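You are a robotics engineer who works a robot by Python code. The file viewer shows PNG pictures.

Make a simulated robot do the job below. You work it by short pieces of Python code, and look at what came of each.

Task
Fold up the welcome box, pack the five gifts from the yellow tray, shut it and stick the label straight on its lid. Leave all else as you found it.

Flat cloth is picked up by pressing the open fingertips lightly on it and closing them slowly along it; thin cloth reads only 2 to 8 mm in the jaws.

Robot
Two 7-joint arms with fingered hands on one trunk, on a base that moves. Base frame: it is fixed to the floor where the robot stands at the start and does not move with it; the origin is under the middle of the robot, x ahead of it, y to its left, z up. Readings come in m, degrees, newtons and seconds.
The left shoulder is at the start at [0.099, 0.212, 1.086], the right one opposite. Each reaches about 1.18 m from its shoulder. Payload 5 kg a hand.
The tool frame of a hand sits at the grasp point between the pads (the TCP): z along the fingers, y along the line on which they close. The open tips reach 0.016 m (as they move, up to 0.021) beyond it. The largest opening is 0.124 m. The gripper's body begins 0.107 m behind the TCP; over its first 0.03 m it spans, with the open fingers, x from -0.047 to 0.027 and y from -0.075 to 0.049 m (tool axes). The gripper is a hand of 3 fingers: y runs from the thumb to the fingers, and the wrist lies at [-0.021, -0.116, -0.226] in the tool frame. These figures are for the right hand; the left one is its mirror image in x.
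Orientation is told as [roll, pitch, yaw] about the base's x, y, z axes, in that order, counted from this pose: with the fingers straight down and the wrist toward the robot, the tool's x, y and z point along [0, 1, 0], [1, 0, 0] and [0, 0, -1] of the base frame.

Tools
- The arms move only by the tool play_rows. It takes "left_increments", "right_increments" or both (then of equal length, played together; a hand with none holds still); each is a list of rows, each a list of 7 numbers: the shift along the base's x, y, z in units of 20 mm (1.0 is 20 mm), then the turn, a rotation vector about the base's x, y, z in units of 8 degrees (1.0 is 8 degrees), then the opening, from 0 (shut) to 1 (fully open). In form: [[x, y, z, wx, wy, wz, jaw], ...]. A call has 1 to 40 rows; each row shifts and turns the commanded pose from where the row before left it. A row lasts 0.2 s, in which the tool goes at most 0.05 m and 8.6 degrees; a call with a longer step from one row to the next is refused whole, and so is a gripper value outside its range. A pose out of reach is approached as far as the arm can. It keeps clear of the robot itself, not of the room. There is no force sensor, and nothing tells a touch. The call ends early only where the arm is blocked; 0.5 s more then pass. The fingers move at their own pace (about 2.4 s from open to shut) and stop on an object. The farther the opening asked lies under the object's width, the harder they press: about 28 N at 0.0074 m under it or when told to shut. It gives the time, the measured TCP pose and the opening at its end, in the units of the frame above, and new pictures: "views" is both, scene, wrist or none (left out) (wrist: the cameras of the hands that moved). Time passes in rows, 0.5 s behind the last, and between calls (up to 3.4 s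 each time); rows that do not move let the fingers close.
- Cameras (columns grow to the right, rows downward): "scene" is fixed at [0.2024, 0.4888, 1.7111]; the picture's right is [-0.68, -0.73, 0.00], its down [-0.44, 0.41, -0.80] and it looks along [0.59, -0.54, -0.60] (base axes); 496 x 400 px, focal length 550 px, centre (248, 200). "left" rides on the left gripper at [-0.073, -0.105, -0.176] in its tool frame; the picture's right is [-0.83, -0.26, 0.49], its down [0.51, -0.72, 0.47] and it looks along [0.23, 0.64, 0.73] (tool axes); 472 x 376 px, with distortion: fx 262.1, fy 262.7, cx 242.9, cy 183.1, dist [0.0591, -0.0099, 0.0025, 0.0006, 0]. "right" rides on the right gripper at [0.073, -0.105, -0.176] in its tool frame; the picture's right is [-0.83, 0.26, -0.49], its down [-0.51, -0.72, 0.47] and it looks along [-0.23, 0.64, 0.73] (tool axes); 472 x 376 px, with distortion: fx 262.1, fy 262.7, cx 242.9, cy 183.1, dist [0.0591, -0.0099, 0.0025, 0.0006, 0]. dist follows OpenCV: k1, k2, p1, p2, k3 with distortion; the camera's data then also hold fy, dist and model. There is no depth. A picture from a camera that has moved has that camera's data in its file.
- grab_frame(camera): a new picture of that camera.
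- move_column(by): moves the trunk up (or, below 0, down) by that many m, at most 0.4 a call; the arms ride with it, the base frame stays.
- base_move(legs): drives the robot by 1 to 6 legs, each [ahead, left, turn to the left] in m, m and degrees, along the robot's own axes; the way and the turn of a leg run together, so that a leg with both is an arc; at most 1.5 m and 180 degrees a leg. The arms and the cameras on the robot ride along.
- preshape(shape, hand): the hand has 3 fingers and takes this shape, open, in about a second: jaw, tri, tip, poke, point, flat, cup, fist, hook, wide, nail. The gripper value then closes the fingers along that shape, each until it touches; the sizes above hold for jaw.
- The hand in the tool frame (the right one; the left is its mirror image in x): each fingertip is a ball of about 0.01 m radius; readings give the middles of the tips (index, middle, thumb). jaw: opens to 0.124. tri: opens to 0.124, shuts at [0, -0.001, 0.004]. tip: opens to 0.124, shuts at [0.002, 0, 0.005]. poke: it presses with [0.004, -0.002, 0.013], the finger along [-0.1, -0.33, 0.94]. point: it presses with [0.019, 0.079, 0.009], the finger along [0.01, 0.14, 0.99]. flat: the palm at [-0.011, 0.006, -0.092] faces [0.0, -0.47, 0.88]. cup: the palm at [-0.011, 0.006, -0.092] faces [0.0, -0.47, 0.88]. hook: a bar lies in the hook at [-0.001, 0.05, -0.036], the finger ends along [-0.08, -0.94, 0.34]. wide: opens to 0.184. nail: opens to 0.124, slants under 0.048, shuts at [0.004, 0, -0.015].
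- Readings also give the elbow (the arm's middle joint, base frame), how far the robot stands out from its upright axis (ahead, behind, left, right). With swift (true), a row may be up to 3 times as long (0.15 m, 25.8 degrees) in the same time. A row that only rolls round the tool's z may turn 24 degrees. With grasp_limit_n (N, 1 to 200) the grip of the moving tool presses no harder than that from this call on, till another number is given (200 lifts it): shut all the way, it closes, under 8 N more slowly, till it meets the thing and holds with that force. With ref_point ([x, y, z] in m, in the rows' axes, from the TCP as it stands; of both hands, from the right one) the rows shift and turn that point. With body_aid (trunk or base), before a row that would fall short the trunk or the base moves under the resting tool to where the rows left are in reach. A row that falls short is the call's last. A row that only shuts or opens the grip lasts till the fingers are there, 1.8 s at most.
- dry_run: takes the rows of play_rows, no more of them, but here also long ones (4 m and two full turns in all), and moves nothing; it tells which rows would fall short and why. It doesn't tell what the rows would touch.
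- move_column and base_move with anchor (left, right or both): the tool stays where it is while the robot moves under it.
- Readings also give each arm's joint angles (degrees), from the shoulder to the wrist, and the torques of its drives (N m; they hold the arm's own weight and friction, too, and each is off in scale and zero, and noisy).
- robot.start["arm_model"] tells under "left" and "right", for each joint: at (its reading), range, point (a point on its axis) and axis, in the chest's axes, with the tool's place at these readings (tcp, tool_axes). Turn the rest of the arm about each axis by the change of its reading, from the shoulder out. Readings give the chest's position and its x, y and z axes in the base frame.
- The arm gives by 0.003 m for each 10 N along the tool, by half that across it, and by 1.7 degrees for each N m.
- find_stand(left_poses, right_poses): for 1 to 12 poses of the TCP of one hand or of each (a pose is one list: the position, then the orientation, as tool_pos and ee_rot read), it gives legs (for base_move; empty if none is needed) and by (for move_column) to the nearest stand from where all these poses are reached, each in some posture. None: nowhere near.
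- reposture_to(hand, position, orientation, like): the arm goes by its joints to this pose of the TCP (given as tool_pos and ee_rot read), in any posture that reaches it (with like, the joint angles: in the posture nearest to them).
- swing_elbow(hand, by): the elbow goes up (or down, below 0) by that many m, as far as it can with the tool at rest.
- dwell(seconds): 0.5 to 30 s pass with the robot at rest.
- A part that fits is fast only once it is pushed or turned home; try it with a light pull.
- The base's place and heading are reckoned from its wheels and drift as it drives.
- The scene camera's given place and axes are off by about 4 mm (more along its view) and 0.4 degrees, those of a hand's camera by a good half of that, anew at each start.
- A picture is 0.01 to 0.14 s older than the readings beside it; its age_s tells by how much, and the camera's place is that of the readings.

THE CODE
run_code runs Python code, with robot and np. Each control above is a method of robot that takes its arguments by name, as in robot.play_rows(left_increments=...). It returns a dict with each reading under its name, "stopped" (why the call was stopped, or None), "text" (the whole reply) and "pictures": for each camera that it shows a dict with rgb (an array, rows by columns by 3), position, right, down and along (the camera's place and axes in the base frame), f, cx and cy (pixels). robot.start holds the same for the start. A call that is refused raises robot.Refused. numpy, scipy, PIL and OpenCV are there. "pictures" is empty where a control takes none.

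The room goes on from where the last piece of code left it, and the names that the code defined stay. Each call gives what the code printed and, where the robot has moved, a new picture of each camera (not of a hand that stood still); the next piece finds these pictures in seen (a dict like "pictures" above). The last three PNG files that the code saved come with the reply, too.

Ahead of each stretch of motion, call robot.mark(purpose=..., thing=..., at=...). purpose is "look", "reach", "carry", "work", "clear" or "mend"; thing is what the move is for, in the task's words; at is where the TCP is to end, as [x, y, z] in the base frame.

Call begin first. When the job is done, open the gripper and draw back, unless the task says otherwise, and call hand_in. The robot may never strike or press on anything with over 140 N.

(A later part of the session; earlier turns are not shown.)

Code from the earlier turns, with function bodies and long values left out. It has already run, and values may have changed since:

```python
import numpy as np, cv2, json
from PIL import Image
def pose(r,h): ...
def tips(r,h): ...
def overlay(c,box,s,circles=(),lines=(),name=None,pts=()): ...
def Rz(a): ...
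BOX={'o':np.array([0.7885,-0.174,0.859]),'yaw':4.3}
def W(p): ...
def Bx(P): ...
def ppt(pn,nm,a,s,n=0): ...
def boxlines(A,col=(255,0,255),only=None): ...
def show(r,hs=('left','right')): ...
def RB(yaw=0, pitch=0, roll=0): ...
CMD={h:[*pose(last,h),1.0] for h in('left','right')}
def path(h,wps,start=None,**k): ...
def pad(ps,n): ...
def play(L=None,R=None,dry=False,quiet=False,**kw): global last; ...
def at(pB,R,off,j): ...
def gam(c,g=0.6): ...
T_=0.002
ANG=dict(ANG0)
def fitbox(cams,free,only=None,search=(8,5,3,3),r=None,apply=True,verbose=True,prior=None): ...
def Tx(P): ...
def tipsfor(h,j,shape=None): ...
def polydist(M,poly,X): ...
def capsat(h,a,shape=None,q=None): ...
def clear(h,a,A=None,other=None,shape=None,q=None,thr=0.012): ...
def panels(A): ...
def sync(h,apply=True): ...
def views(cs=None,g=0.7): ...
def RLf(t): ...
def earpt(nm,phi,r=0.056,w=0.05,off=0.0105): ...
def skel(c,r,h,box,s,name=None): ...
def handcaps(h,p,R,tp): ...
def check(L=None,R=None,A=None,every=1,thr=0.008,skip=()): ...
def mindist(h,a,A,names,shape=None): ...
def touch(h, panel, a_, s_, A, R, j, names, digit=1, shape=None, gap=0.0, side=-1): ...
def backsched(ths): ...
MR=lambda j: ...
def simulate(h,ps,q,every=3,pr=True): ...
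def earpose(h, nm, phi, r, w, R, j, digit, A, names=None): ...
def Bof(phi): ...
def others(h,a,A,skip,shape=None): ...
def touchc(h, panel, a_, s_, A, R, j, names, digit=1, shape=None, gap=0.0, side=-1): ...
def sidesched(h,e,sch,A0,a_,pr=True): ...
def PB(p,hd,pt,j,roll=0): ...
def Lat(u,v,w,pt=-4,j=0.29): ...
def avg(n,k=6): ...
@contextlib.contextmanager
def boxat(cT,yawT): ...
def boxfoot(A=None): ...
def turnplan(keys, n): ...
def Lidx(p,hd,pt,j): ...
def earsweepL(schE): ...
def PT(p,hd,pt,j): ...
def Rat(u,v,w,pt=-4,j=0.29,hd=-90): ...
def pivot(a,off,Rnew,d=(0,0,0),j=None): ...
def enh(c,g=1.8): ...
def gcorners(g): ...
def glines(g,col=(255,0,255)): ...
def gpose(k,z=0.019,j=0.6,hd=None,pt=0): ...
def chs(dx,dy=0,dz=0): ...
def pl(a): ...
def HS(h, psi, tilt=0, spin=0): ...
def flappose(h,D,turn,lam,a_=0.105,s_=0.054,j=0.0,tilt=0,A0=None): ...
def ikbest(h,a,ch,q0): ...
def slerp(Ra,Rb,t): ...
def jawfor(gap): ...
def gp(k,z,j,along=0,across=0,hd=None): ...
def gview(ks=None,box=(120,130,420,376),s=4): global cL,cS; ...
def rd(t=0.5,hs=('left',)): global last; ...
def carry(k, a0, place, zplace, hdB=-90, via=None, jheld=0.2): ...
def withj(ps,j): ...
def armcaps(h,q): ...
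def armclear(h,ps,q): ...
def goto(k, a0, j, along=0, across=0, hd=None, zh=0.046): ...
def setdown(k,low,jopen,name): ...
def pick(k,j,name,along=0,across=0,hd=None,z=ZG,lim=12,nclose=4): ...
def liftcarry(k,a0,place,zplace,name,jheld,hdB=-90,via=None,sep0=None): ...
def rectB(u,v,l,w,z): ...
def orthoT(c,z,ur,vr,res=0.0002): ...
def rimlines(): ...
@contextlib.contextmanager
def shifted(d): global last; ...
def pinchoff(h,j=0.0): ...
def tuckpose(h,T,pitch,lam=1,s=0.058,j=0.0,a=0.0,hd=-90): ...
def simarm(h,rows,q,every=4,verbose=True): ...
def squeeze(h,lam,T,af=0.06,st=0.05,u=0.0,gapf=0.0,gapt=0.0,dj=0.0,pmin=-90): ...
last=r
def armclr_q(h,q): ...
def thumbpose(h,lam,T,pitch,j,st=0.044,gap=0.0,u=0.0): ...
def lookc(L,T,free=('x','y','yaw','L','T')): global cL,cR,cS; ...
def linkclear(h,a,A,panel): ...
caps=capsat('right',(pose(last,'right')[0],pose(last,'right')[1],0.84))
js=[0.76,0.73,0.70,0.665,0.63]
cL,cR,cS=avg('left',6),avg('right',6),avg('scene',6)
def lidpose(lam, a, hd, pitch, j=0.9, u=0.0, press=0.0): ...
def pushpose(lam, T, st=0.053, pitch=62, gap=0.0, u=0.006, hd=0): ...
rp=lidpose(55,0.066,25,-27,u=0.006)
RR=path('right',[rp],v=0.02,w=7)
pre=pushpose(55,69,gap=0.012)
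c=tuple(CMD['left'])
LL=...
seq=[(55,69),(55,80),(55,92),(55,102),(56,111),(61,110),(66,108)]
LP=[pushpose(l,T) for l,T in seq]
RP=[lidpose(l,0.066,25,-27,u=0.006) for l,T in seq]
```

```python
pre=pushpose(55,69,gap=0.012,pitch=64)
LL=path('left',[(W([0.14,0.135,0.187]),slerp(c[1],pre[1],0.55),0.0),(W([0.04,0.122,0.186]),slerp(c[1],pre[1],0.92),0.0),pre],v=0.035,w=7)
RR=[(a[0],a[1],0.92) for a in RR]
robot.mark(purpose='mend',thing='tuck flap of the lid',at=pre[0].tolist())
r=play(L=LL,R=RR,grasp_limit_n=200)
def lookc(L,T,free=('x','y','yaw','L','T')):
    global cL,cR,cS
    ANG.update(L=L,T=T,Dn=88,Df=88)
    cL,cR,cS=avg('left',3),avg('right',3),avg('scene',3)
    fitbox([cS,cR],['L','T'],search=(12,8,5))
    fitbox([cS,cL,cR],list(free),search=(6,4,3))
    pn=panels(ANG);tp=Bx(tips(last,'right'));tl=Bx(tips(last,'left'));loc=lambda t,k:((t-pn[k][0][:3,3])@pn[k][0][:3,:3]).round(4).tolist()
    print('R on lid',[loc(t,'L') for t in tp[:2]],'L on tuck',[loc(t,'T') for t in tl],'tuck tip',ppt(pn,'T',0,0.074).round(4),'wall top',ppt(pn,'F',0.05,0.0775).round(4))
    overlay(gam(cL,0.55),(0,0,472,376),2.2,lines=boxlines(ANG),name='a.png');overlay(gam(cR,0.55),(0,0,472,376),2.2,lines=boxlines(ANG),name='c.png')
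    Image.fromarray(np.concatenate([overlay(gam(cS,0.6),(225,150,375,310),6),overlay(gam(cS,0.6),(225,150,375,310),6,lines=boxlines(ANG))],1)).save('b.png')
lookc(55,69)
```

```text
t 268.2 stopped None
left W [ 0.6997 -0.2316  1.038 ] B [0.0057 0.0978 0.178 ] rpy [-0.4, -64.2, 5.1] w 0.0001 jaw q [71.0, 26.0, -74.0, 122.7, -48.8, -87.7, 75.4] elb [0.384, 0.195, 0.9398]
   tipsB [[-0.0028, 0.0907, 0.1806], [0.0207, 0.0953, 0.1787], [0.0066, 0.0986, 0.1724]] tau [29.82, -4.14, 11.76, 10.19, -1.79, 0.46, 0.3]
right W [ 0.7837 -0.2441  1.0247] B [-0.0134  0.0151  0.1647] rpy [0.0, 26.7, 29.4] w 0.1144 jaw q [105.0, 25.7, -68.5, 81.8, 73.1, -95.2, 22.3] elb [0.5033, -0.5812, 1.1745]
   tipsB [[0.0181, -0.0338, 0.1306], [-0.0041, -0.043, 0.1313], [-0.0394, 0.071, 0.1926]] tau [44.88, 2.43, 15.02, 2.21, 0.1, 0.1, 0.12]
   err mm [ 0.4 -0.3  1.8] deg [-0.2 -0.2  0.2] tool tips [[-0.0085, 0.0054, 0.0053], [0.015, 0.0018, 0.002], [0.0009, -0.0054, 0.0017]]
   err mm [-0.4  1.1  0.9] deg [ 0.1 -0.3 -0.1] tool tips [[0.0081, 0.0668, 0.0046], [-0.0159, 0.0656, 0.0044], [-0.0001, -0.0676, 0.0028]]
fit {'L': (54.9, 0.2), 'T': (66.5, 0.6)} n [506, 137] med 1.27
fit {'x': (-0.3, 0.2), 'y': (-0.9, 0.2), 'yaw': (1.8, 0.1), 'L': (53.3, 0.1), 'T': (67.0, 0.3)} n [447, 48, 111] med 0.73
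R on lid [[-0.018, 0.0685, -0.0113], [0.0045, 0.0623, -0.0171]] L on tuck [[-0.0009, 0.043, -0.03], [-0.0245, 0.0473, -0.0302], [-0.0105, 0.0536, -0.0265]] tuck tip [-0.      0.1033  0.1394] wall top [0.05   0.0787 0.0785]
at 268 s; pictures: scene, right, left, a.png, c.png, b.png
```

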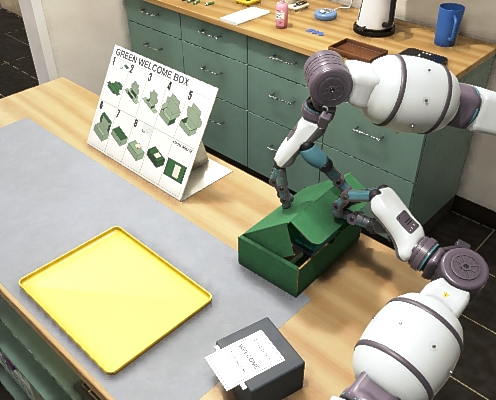

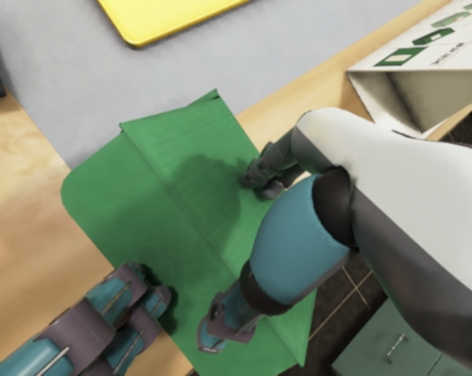

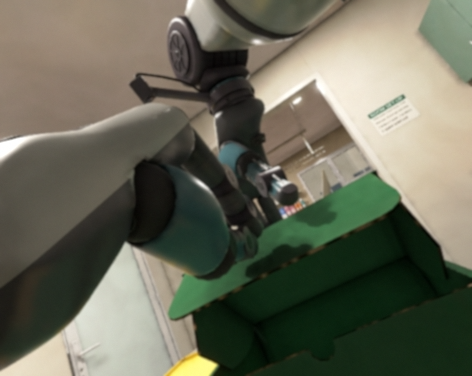

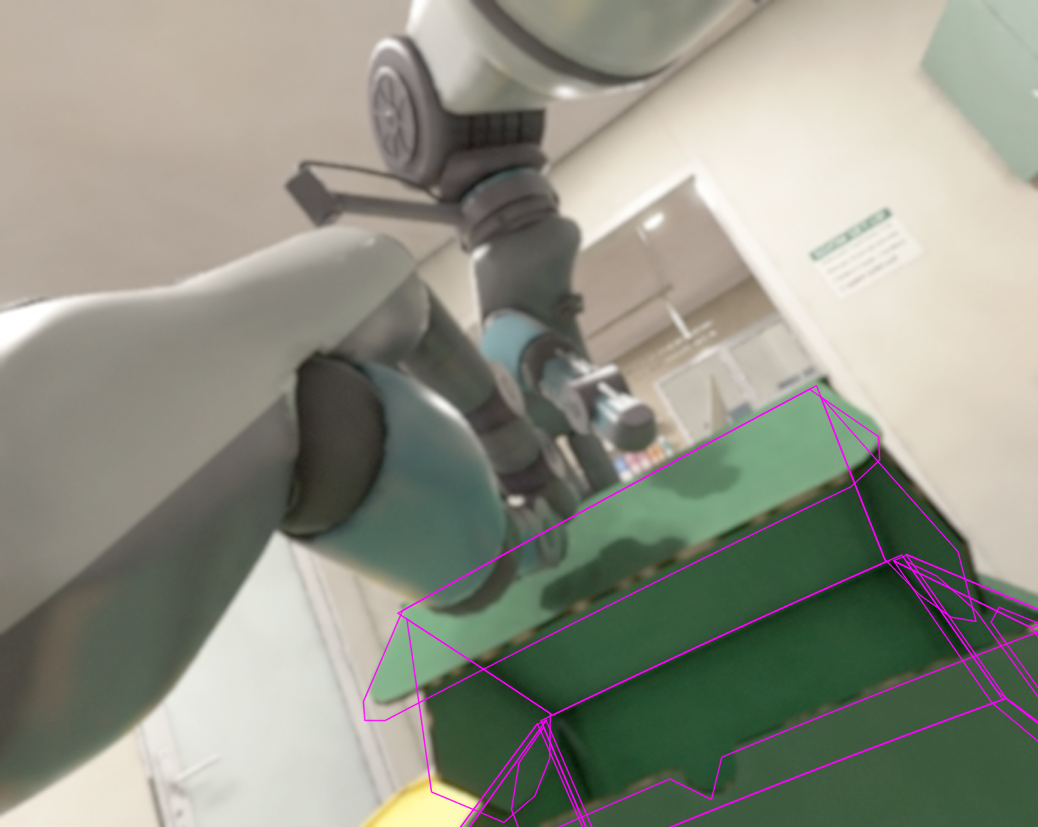

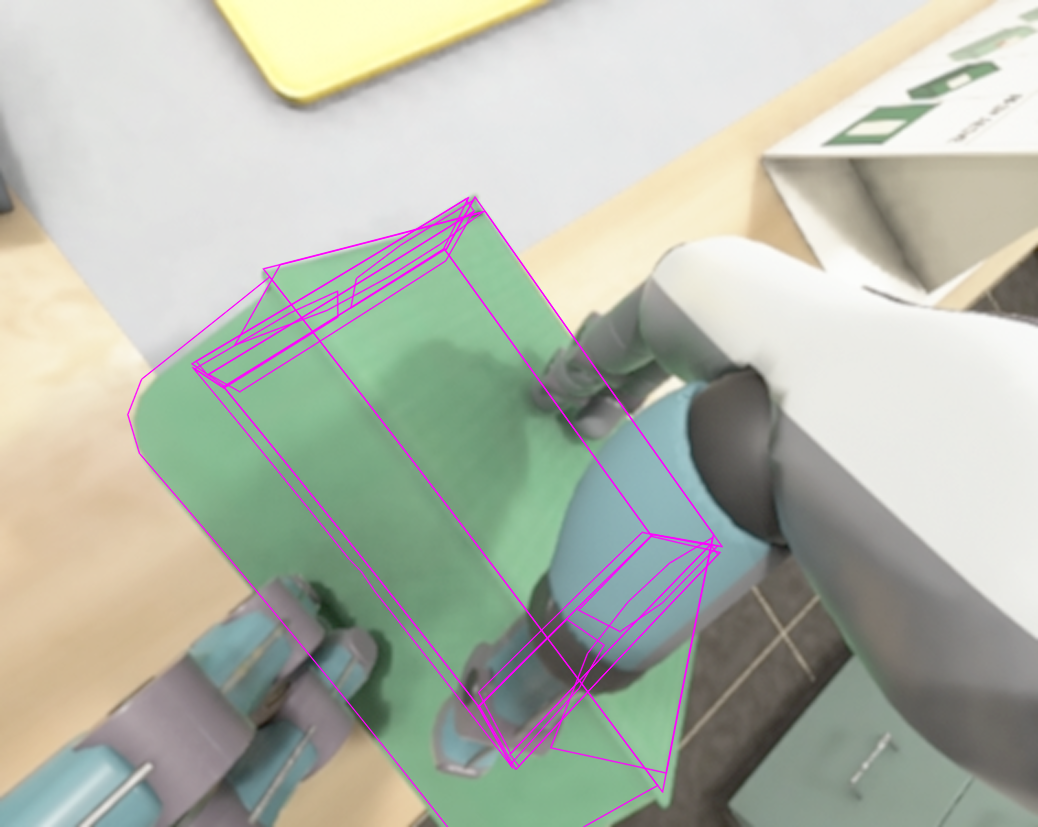

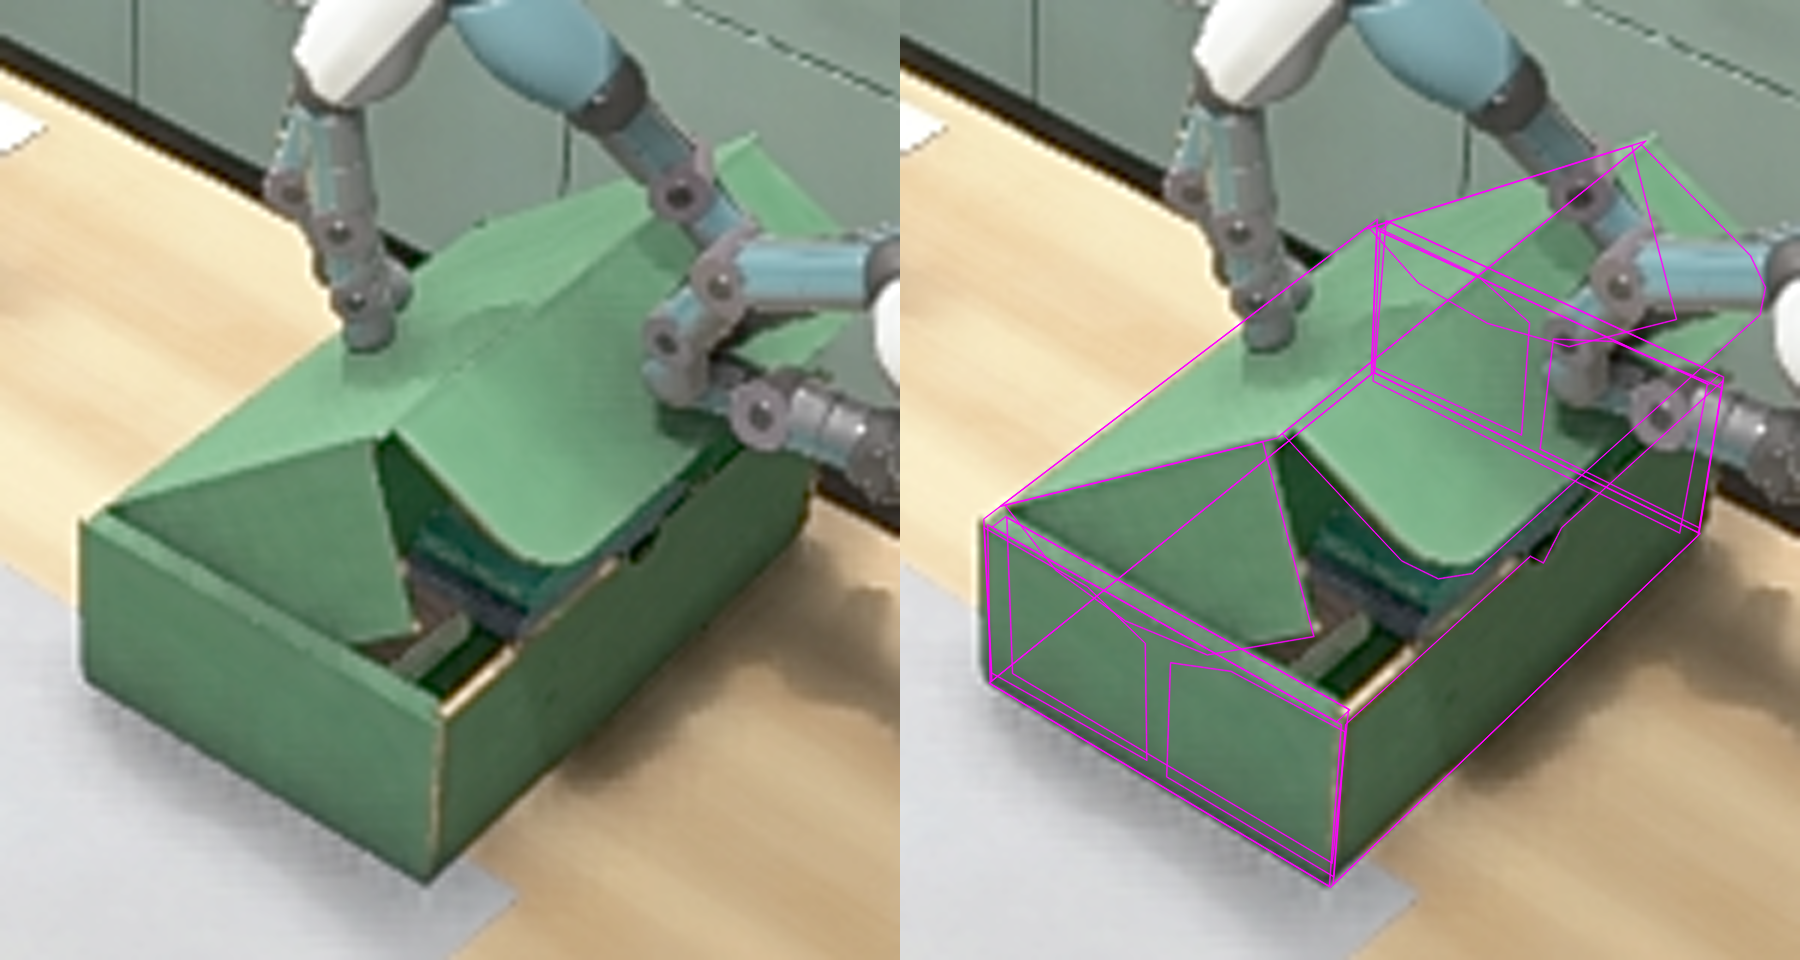

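```python
TPL=np.array(last['left_fingertips'])
def pushpose(lam,T,st=0.058,pitch=66,gap=0.0,u=0.008,info=False):
    h='left';pn=panels({**ANG,'L':lam,'T':T});M=pn['T'][0];R_=RB(-90,pitch)
    c=ppt(pn,'T',0,st,-0.012);c[0]=u;p=at(c,R_,TPL[2],0.0)[0]
    caps=[k for k in handcaps(h,p,R_,TPL) if k[3][:3] in('idx','mid','thb')]
    X=np.concatenate([np.linspace(k[0],k[1],6) for k in caps]);rad=np.repeat([k[2] for k in caps],6);nm=np.repeat([k[3] for k in caps],6)
    Y=(Bx(X)-M[:3,3])@M[:3,:3];ok=(Y[:,1]>0)&(Y[:,1]<0.076);d=np.where(ok,Y[:,2]+rad+0.0015,-9);i=d.argmax()
    if info: print(lam,T,nm[i],i%6,'s',Y[i,1].round(3),'n',d[i].round(4))
    return (p+(Rz(BOX['yaw'])@M[:3,2])*(-d[i]-gap),R_,0.0)
for l,T in((54,66),(54,80),(54,95),(54,104),(55,112),(62,110),(66,108)):
    a=pushpose(l,T,pitch=68,info=True);print('   ',Bx(a[0]).round(4),clear('left',a,{'L':l,'T':T},thr=0.03))
caps=handcaps('left',*pose(last,'left'),TPL)
overlay(gam(cS,0.6),(320,170,420,260),9,lines=[(k[0],k[1],(255,255,0)) for k in caps],circles=[(k[1],k[2]) for k in caps if k[3][:3] in('thb','mid')],name='a.png')
```

```text
54 66 thb2 5 s 0.058 n -0.0
    [0.0071 0.0957 0.1622] {'T': ('thb2', -5)}
54 80 thb2 5 s 0.058 n 0.0
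    [0.0071 0.09   0.1489] {'T': ('thb2', -4)}
54 95 idx2 5 s 0.047 n 0.0005
    [0.0071 0.0809 0.1369] {'L': ('mid1', 29), 'T': ('thb2', -2)}
54 104 idx2 5 s 0.047 n 0.0022
    [0.0071 0.0755 0.1316] {'F': ('thb2', 28), 'L': ('mid1', 25), 'T': ('thb2', 0)}
55 112 idx2 5 s 0.048 n 0.0039
    [0.0071 0.0709 0.1248] {'F': ('thb2', 20), 'L': ('mid1', 22), 'T': ('idx2', 0)}
62 110 idx2 5 s 0.048 n 0.0048
    [0.0071 0.0774 0.1069] {'table': ('wrist', 28), 'F': ('thb2', 5), 'L': ('mid1', 20), 'T': ('idx2', 0)}
66 108 idx2 5 s 0.048 n 0.0051
    [0.0071 0.0809 0.0966] {'table': ('wrist', 20), 'F': ('thb2', -4), 'L': ('mid1', 20), 'T': ('idx2', 0)}
at 268 s; pictures: a.png
```

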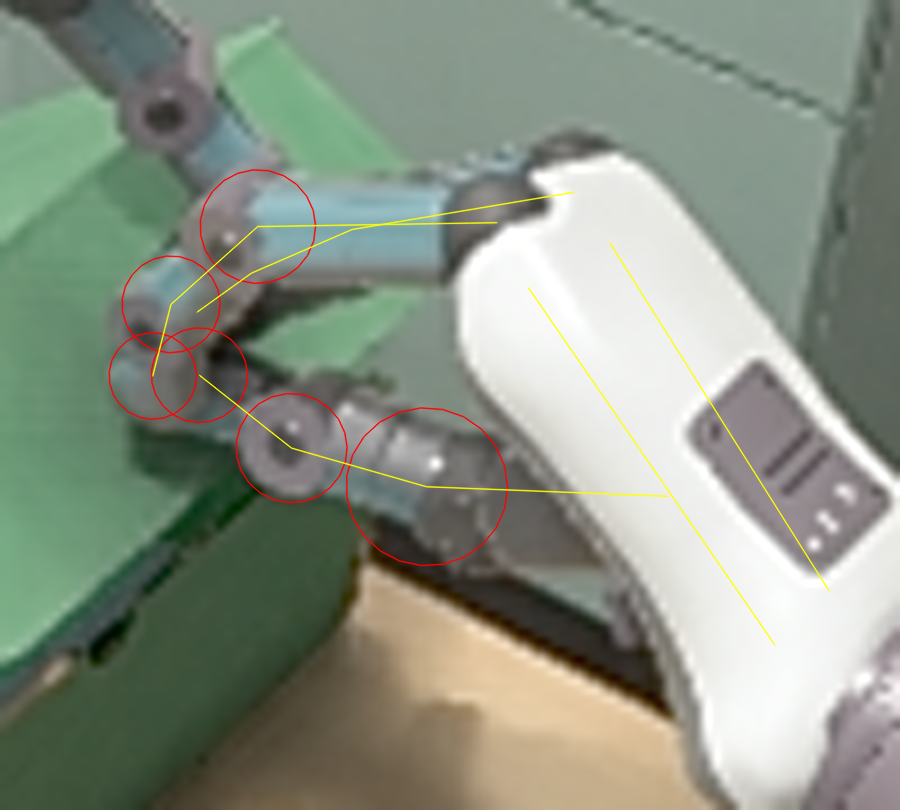

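```python
wp=[pushpose(53.5,66,0.055,65),pushpose(53.5,80,0.055,66),pushpose(53.5,93,0.055,66),pushpose(54,104,0.055,66),pushpose(54,113,0.055,66)]
LL=path('left',wp,v=0.012,w=5)
print(len(LL))
robot.mark(purpose='work',thing='tuck flap of the lid',at=wp[-1][0].tolist())
r=play(L=LL);show(r,['right']);print(r['right_fingertips'])
lookc(54,108)
```

```text
6
t 269.9 stopped None
left W [ 0.7267 -0.2317  0.9898] B [0.0065 0.0703 0.1298] rpy [0.4, -66.0, 6.0] w 0.0001 jaw q [69.8, 25.4, -75.8, 115.0, -53.7, -85.4, 81.6] elb [0.3785, 0.1944, 0.9309]
   tipsB [[-0.002, 0.0633, 0.1326], [0.0215, 0.0678, 0.1307], [0.0079, 0.072, 0.1236]] tau [29.39, -2.71, 12.26, 9.38, -1.38, -0.08, 0.26]
   err mm [-1.6 -0.8 -0.1] deg [0.2 0.  0.1] tool tips [[-0.0085, 0.0054, 0.0053], [0.015, 0.0018, 0.002], [0.0014, -0.0063, 0.001]]
t 269.9 stopped None
right W [ 0.7835 -0.2444  1.0246] B [-0.0124  0.0153  0.1646] rpy [-0.2, 26.8, 29.4] w 0.1133 jaw q [105.1, 25.7, -68.5, 81.8, 73.1, -95.3, 22.3] elb [0.5033, -0.5812, 1.1745]
   tipsB [[0.0176, -0.0345, 0.1304], [-0.0048, -0.043, 0.1311], [-0.0366, 0.0719, 0.1926]] tau [46.02, 2.33, 15.69, 2.78, 0.31, 0.25, 0.07]
[[0.0081, 0.0668, 0.0046], [-0.0159, 0.0656, 0.0044], [-0.0001, -0.0676, 0.0028]]
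fit {'L': (55.8, 0.2), 'T': (105.8, 0.2)} n [210, 156] med 1.78
fit {'x': (7.8, 0.3), 'y': (1.0, 0.1), 'yaw': (0.7, 0.1), 'L': (58.2, 0.1), 'T': (100.0, 0.4)} n [183, 85, 148] med 1.22
R on lid [[-0.0172, 0.0738, -0.0125], [0.0053, 0.0674, -0.0178]] L on tuck [[0.0013, 0.0389, -0.0104], [-0.0223, 0.0423, -0.0136], [-0.0088, 0.0505, -0.0147]] tuck tip [-0.      0.0758  0.0962] wall top [0.05   0.0787 0.0785]
at 270 s; pictures: scene, left, a.png, c.png, b.png
```

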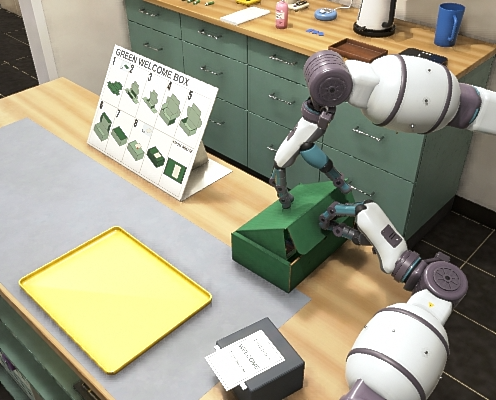

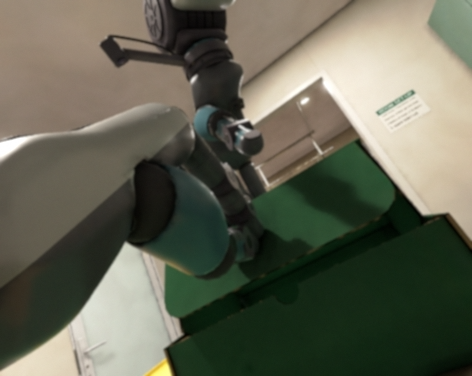

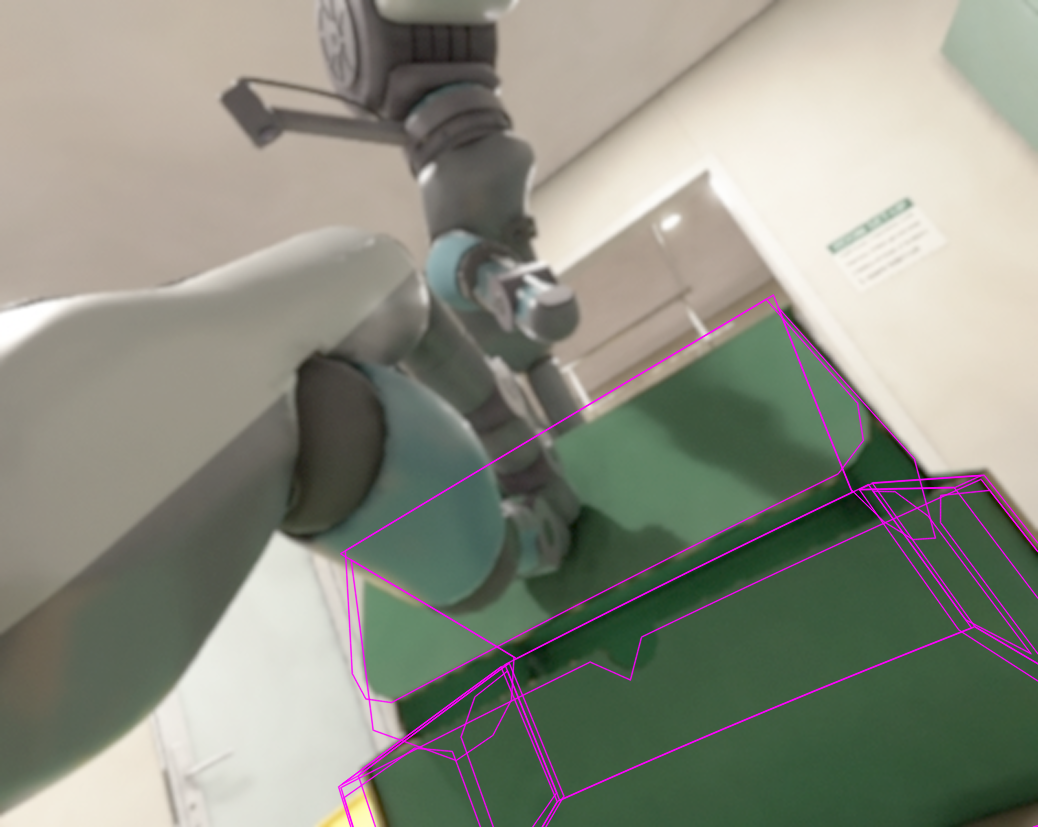

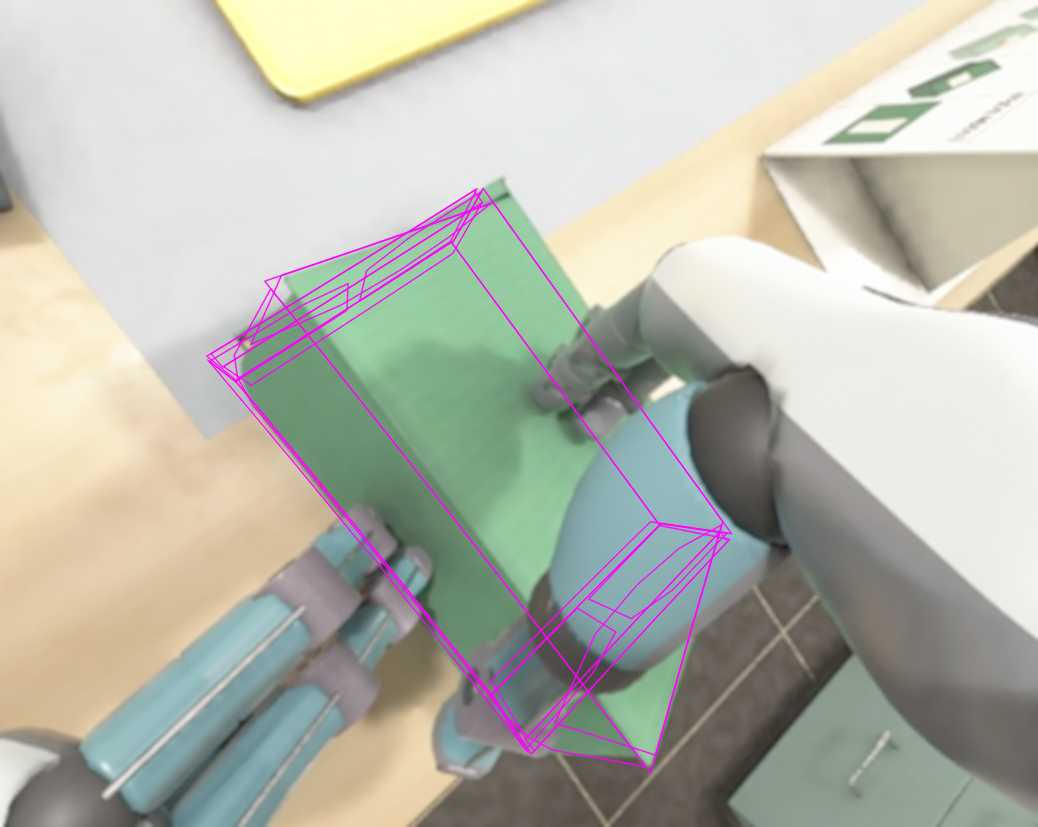

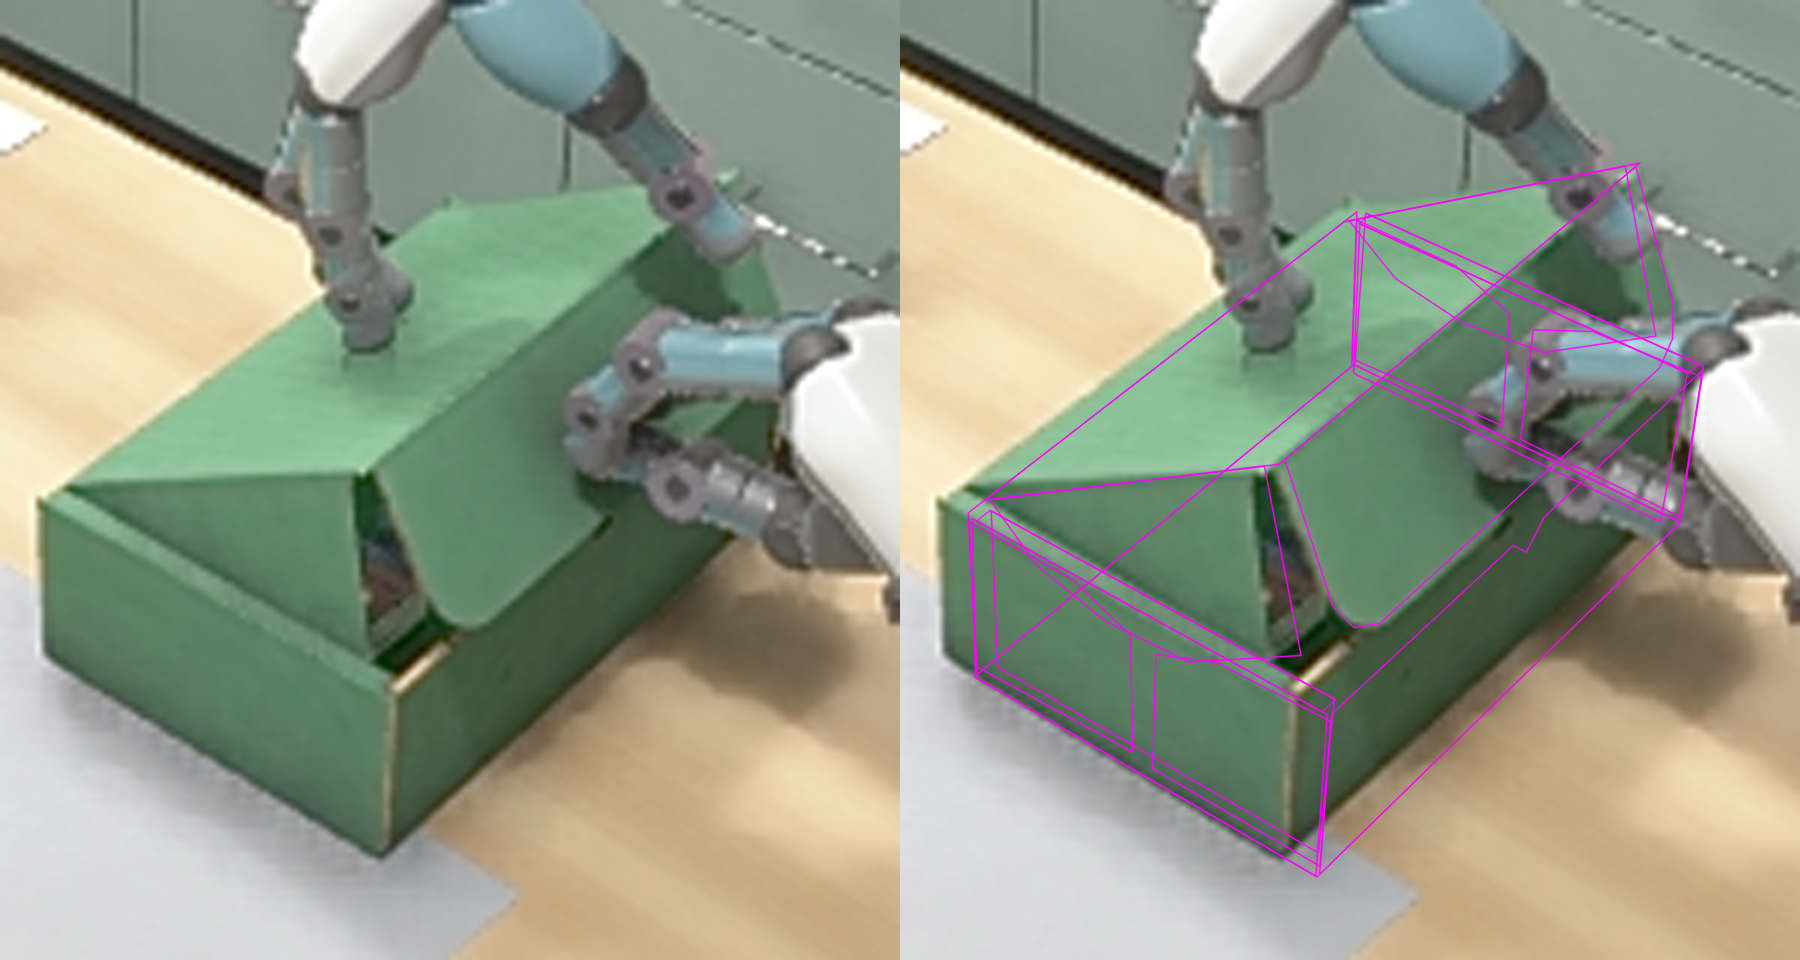

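```python
BOX['o']=BOX['o']+[0.015,0,0];ANG.update(L=62,T=88)
fitbox([cS],['x','y','yaw'],search=(8,5,3),only=['base','F','B','Sf','Sn','Rf'])
fitbox([cS,cR,cL],['x','y','yaw','L','T'],search=(8,5,3))
lookc(ANG['L'],ANG['T'])
print(Tx(BOX['o']),BOX['yaw'])
```

```text
fit {'x': (-3.4, 0.3), 'y': (1.4, 0.4), 'yaw': (-1.2, 0.2)} n [233] med 0.41
fit {'x': (-0.6, 0.2), 'y': (-0.2, 0.2), 'yaw': (0.3, 0.1), 'L': (60.5, 0.1), 'T': (89.9, 0.3)} n [404, 136, 93] med 0.78
fit {'L': (61.7, 0.3), 'T': (90.3, 0.3)} n [472, 180] med 1.02
fit {'x': (-0.0, 0.2), 'y': (0.4, 0.2), 'yaw': (0.0, 0.1), 'L': (60.5, 0.1), 'T': (90.0, 0.3)} n [400, 96, 135] med 0.75
R on lid [[-0.0172, 0.0829, -0.0094], [0.0052, 0.076, -0.0146]] L on tuck [[0.0027, 0.0398, -0.0143], [-0.0208, 0.0438, -0.0172], [-0.0072, 0.052, -0.0171]] tuck tip [-0.      0.0879  0.0959] wall top [0.05   0.0787 0.0785]
[ 0.02869847 -0.06098392  0.        ] 96.16946790766511
at 270 s; pictures: a.png, c.png, b.png
```

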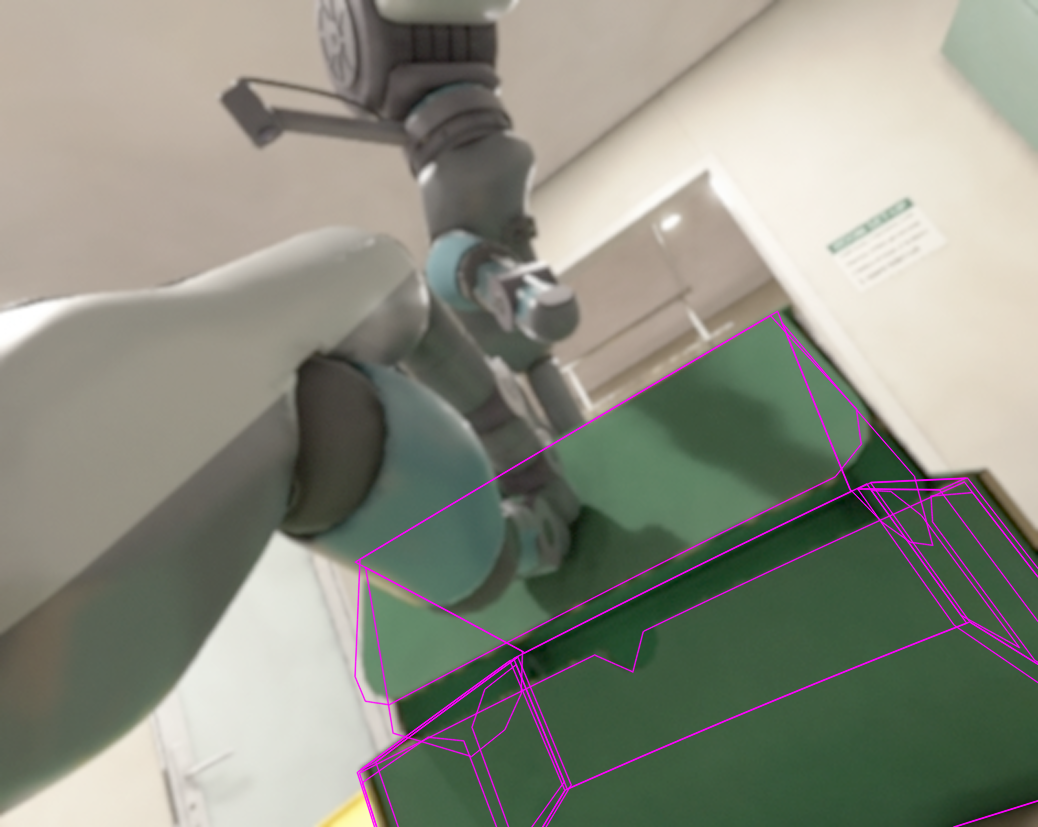

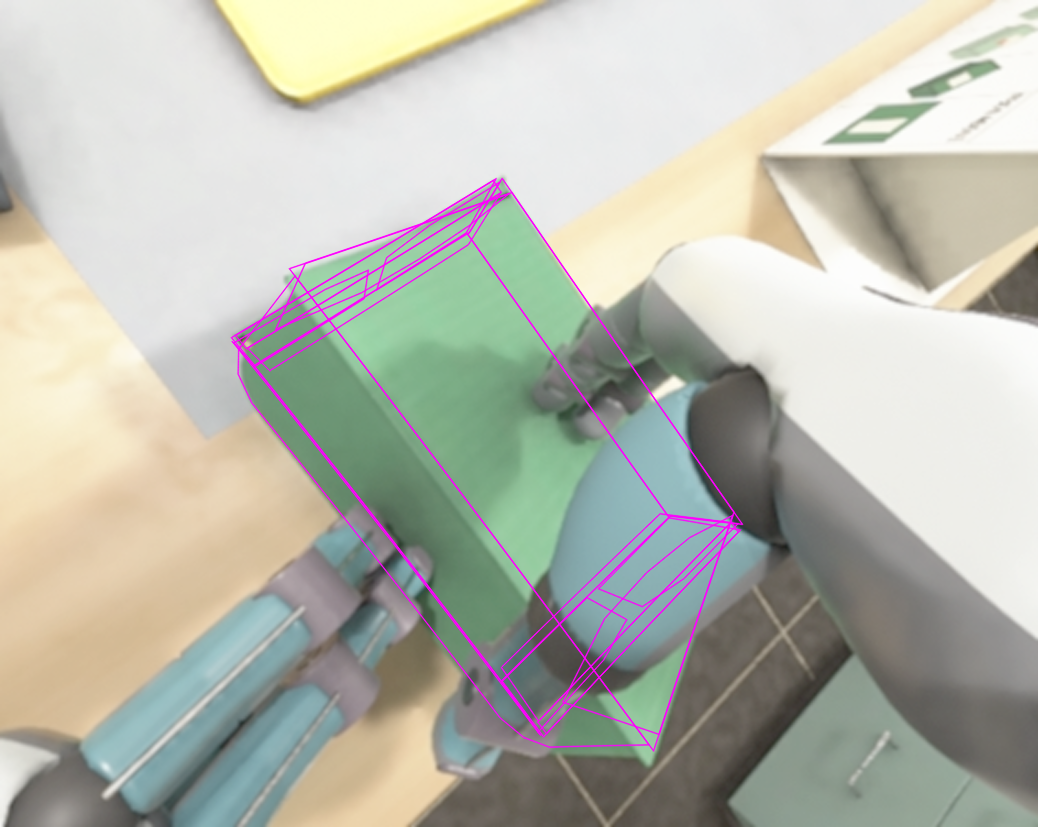

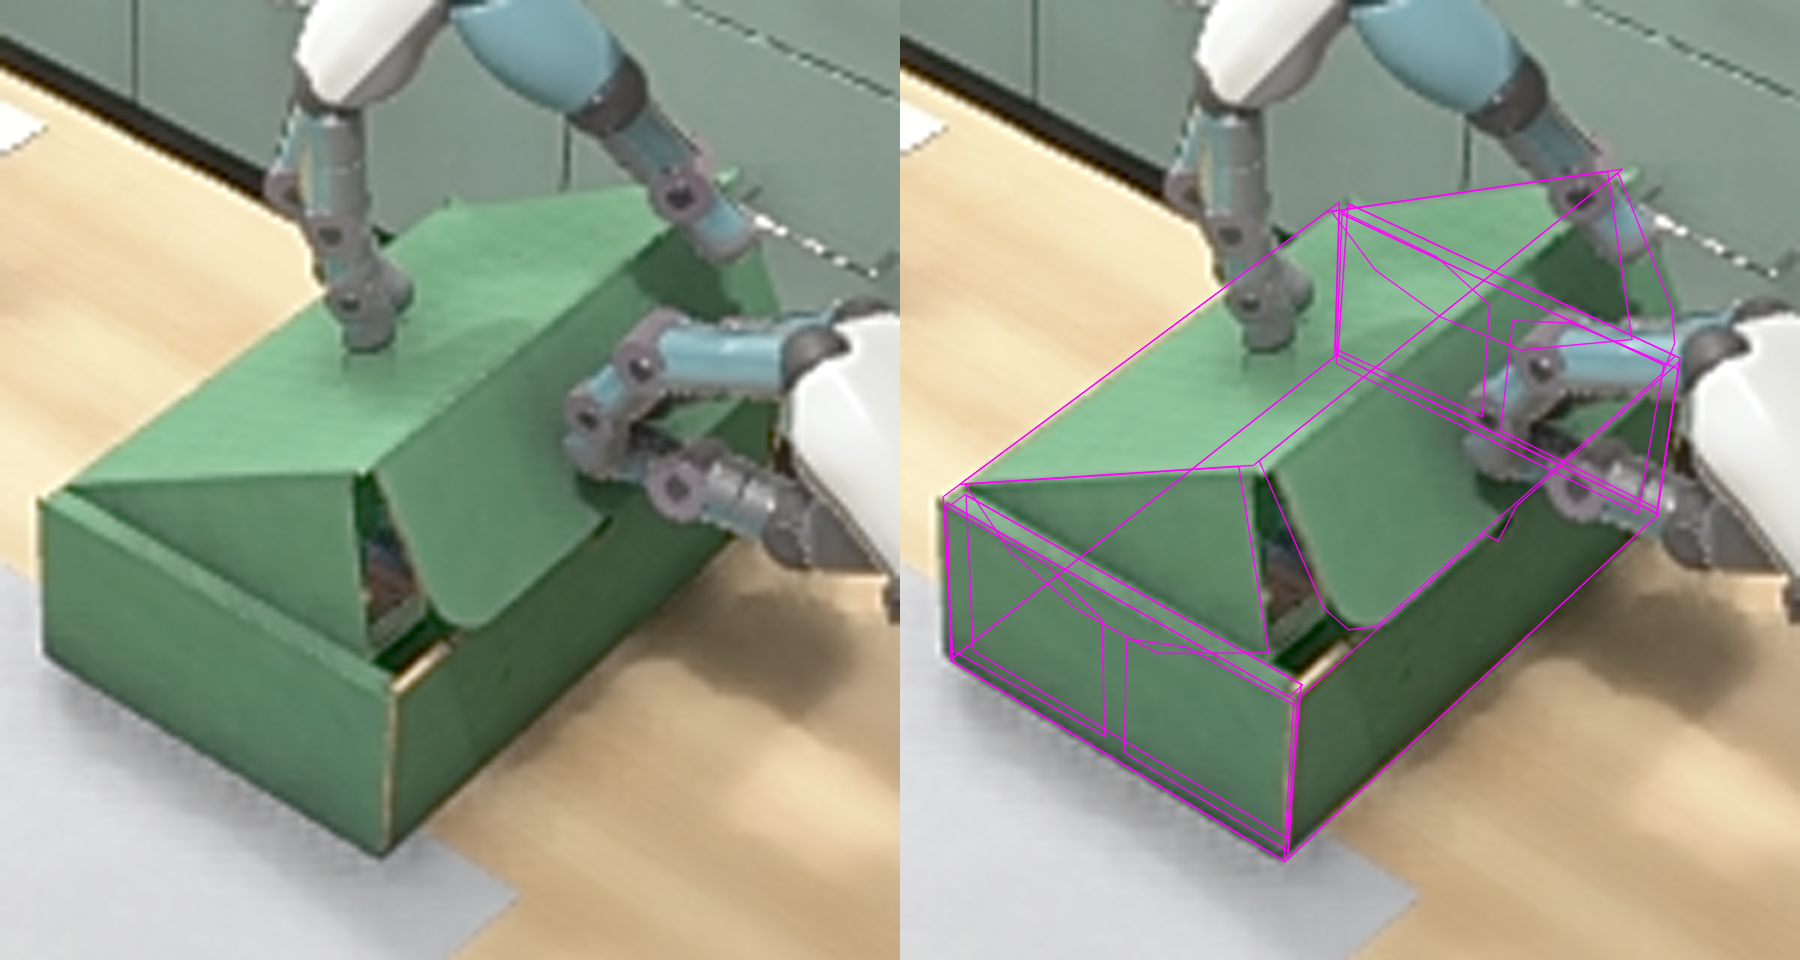

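```python
def relpose(h,panel,loc0,A0,loc1,A1,base):
    P0=ppt(panels({**ANG,**A0}),panel,*loc0);P1=ppt(panels({**ANG,**A1}),panel,*loc1)
    return (base[0]+Rz(BOX['yaw'])@(P1-P0),base[1],base[2])
A0={'L':60.8,'T':90};bL=tuple(CMD['left']);bR=tuple(CMD['right'])
seq=[(59.0,59.8,91,0.040),(57.8,59.2,95,0.039),(57.3,59,101,0.038),(57.2,59,107,0.037),(57.2,59,113,0.036)]
LL=[relpose('left','T',(0,0.040,-0.012),A0,(0,s,-0.012),{'L':ll,'T':T},bL) for ll,lr,T,s in seq]
RR=[relpose('right','L',(0,0.083,-0.011),A0,(0,0.083,-0.011),{'L':lr},bR) for ll,lr,T,s in seq]
for a,b in zip(LL,RR): print(((Bx(a[0])-Bx(bL[0]))*1000).round(1),((Bx(b[0])-Bx(bR[0]))*1000).round(1))
r=play(L=LL,R=RR)
lookc(59,108)
print(Tx(BOX['o']),BOX['yaw'])
```

```text
[-0.  -2.2  4.5] [ 0.  -0.9  1.1]
[ 0.  -5.8  6.5] [ 0.  -1.5  1.8]
[ 0.  -9.8  5.9] [ 0.  -1.7  2. ]
[  0.  -13.5   4.5] [ 0.  -1.7  2. ]
[  0.  -17.1   3.3] [ 0.  -1.7  2. ]
t 271.4 stopped None
left W [ 0.7422 -0.2292  0.9943] B [0.0067 0.0736 0.1343] rpy [0.6, -66.1, 5.8] w 0.0001 jaw q [70.7, 25.4, -75.4, 113.5, -52.6, -84.2, 82.3] elb [0.381, 0.1922, 0.9367]
   tipsB [[-0.0018, 0.0666, 0.1371], [0.0217, 0.0711, 0.1352], [0.0081, 0.0753, 0.1281]] tau [31.65, -1.97, 13.13, 8.92, -1.54, -0.02, 0.29]
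right W [ 0.7851 -0.2441  1.0267] B [-0.0128  0.0326  0.1667] rpy [-0.2, 26.6, 29.4] w 0.1135 jaw q [105.1, 25.5, -68.4, 81.3, 73.0, -95.1, 22.1] elb [0.5024, -0.5824, 1.176]
   tipsB [[0.0186, -0.0182, 0.1332], [-0.005, -0.0258, 0.1334], [-0.0372, 0.0892, 0.1945]] tau [43.42, 2.25, 13.19, 3.52, 0.45, -0.22, 0.08]
   err mm [-3.2 -0.1  1.2] deg [ 0.3 -0.1  0. ] tool tips [[-0.0085, 0.0054, 0.0053], [0.015, 0.0018, 0.002], [0.0014, -0.0063, 0.001]]
   err mm [-0.6  1.   0.9] deg [ 0.  -0.4 -0.1] tool tips [[0.0088, 0.0678, 0.0035], [-0.0159, 0.0656, 0.0044], [-0.0001, -0.0676, 0.0028]]
fit {'L': (58.9, 0.2), 'T': (100.3, 0.2)} n [350, 186] med 2.25
fit {'x': (10.8, 0.2), 'y': (2.2, 0.2), 'yaw': (1.2, 0.1), 'L': (61.3, 0.1), 'T': (91.9, 0.3)} n [395, 130, 152] med 0.95
R on lid [[-0.0174, 0.091, -0.0091], [0.0064, 0.085, -0.0129]] L on tuck [[0.0012, 0.0306, -0.0143], [-0.0224, 0.0342, -0.0169], [-0.0089, 0.0425, -0.0174]] tuck tip [-0.      0.086   0.0922] wall top [0.05   0.0787 0.0785]
[ 0.03967451 -0.05955923  0.        ] 97.3853257837757
at 271 s; pictures: scene, right, left, a.png, c.png, b.png
```

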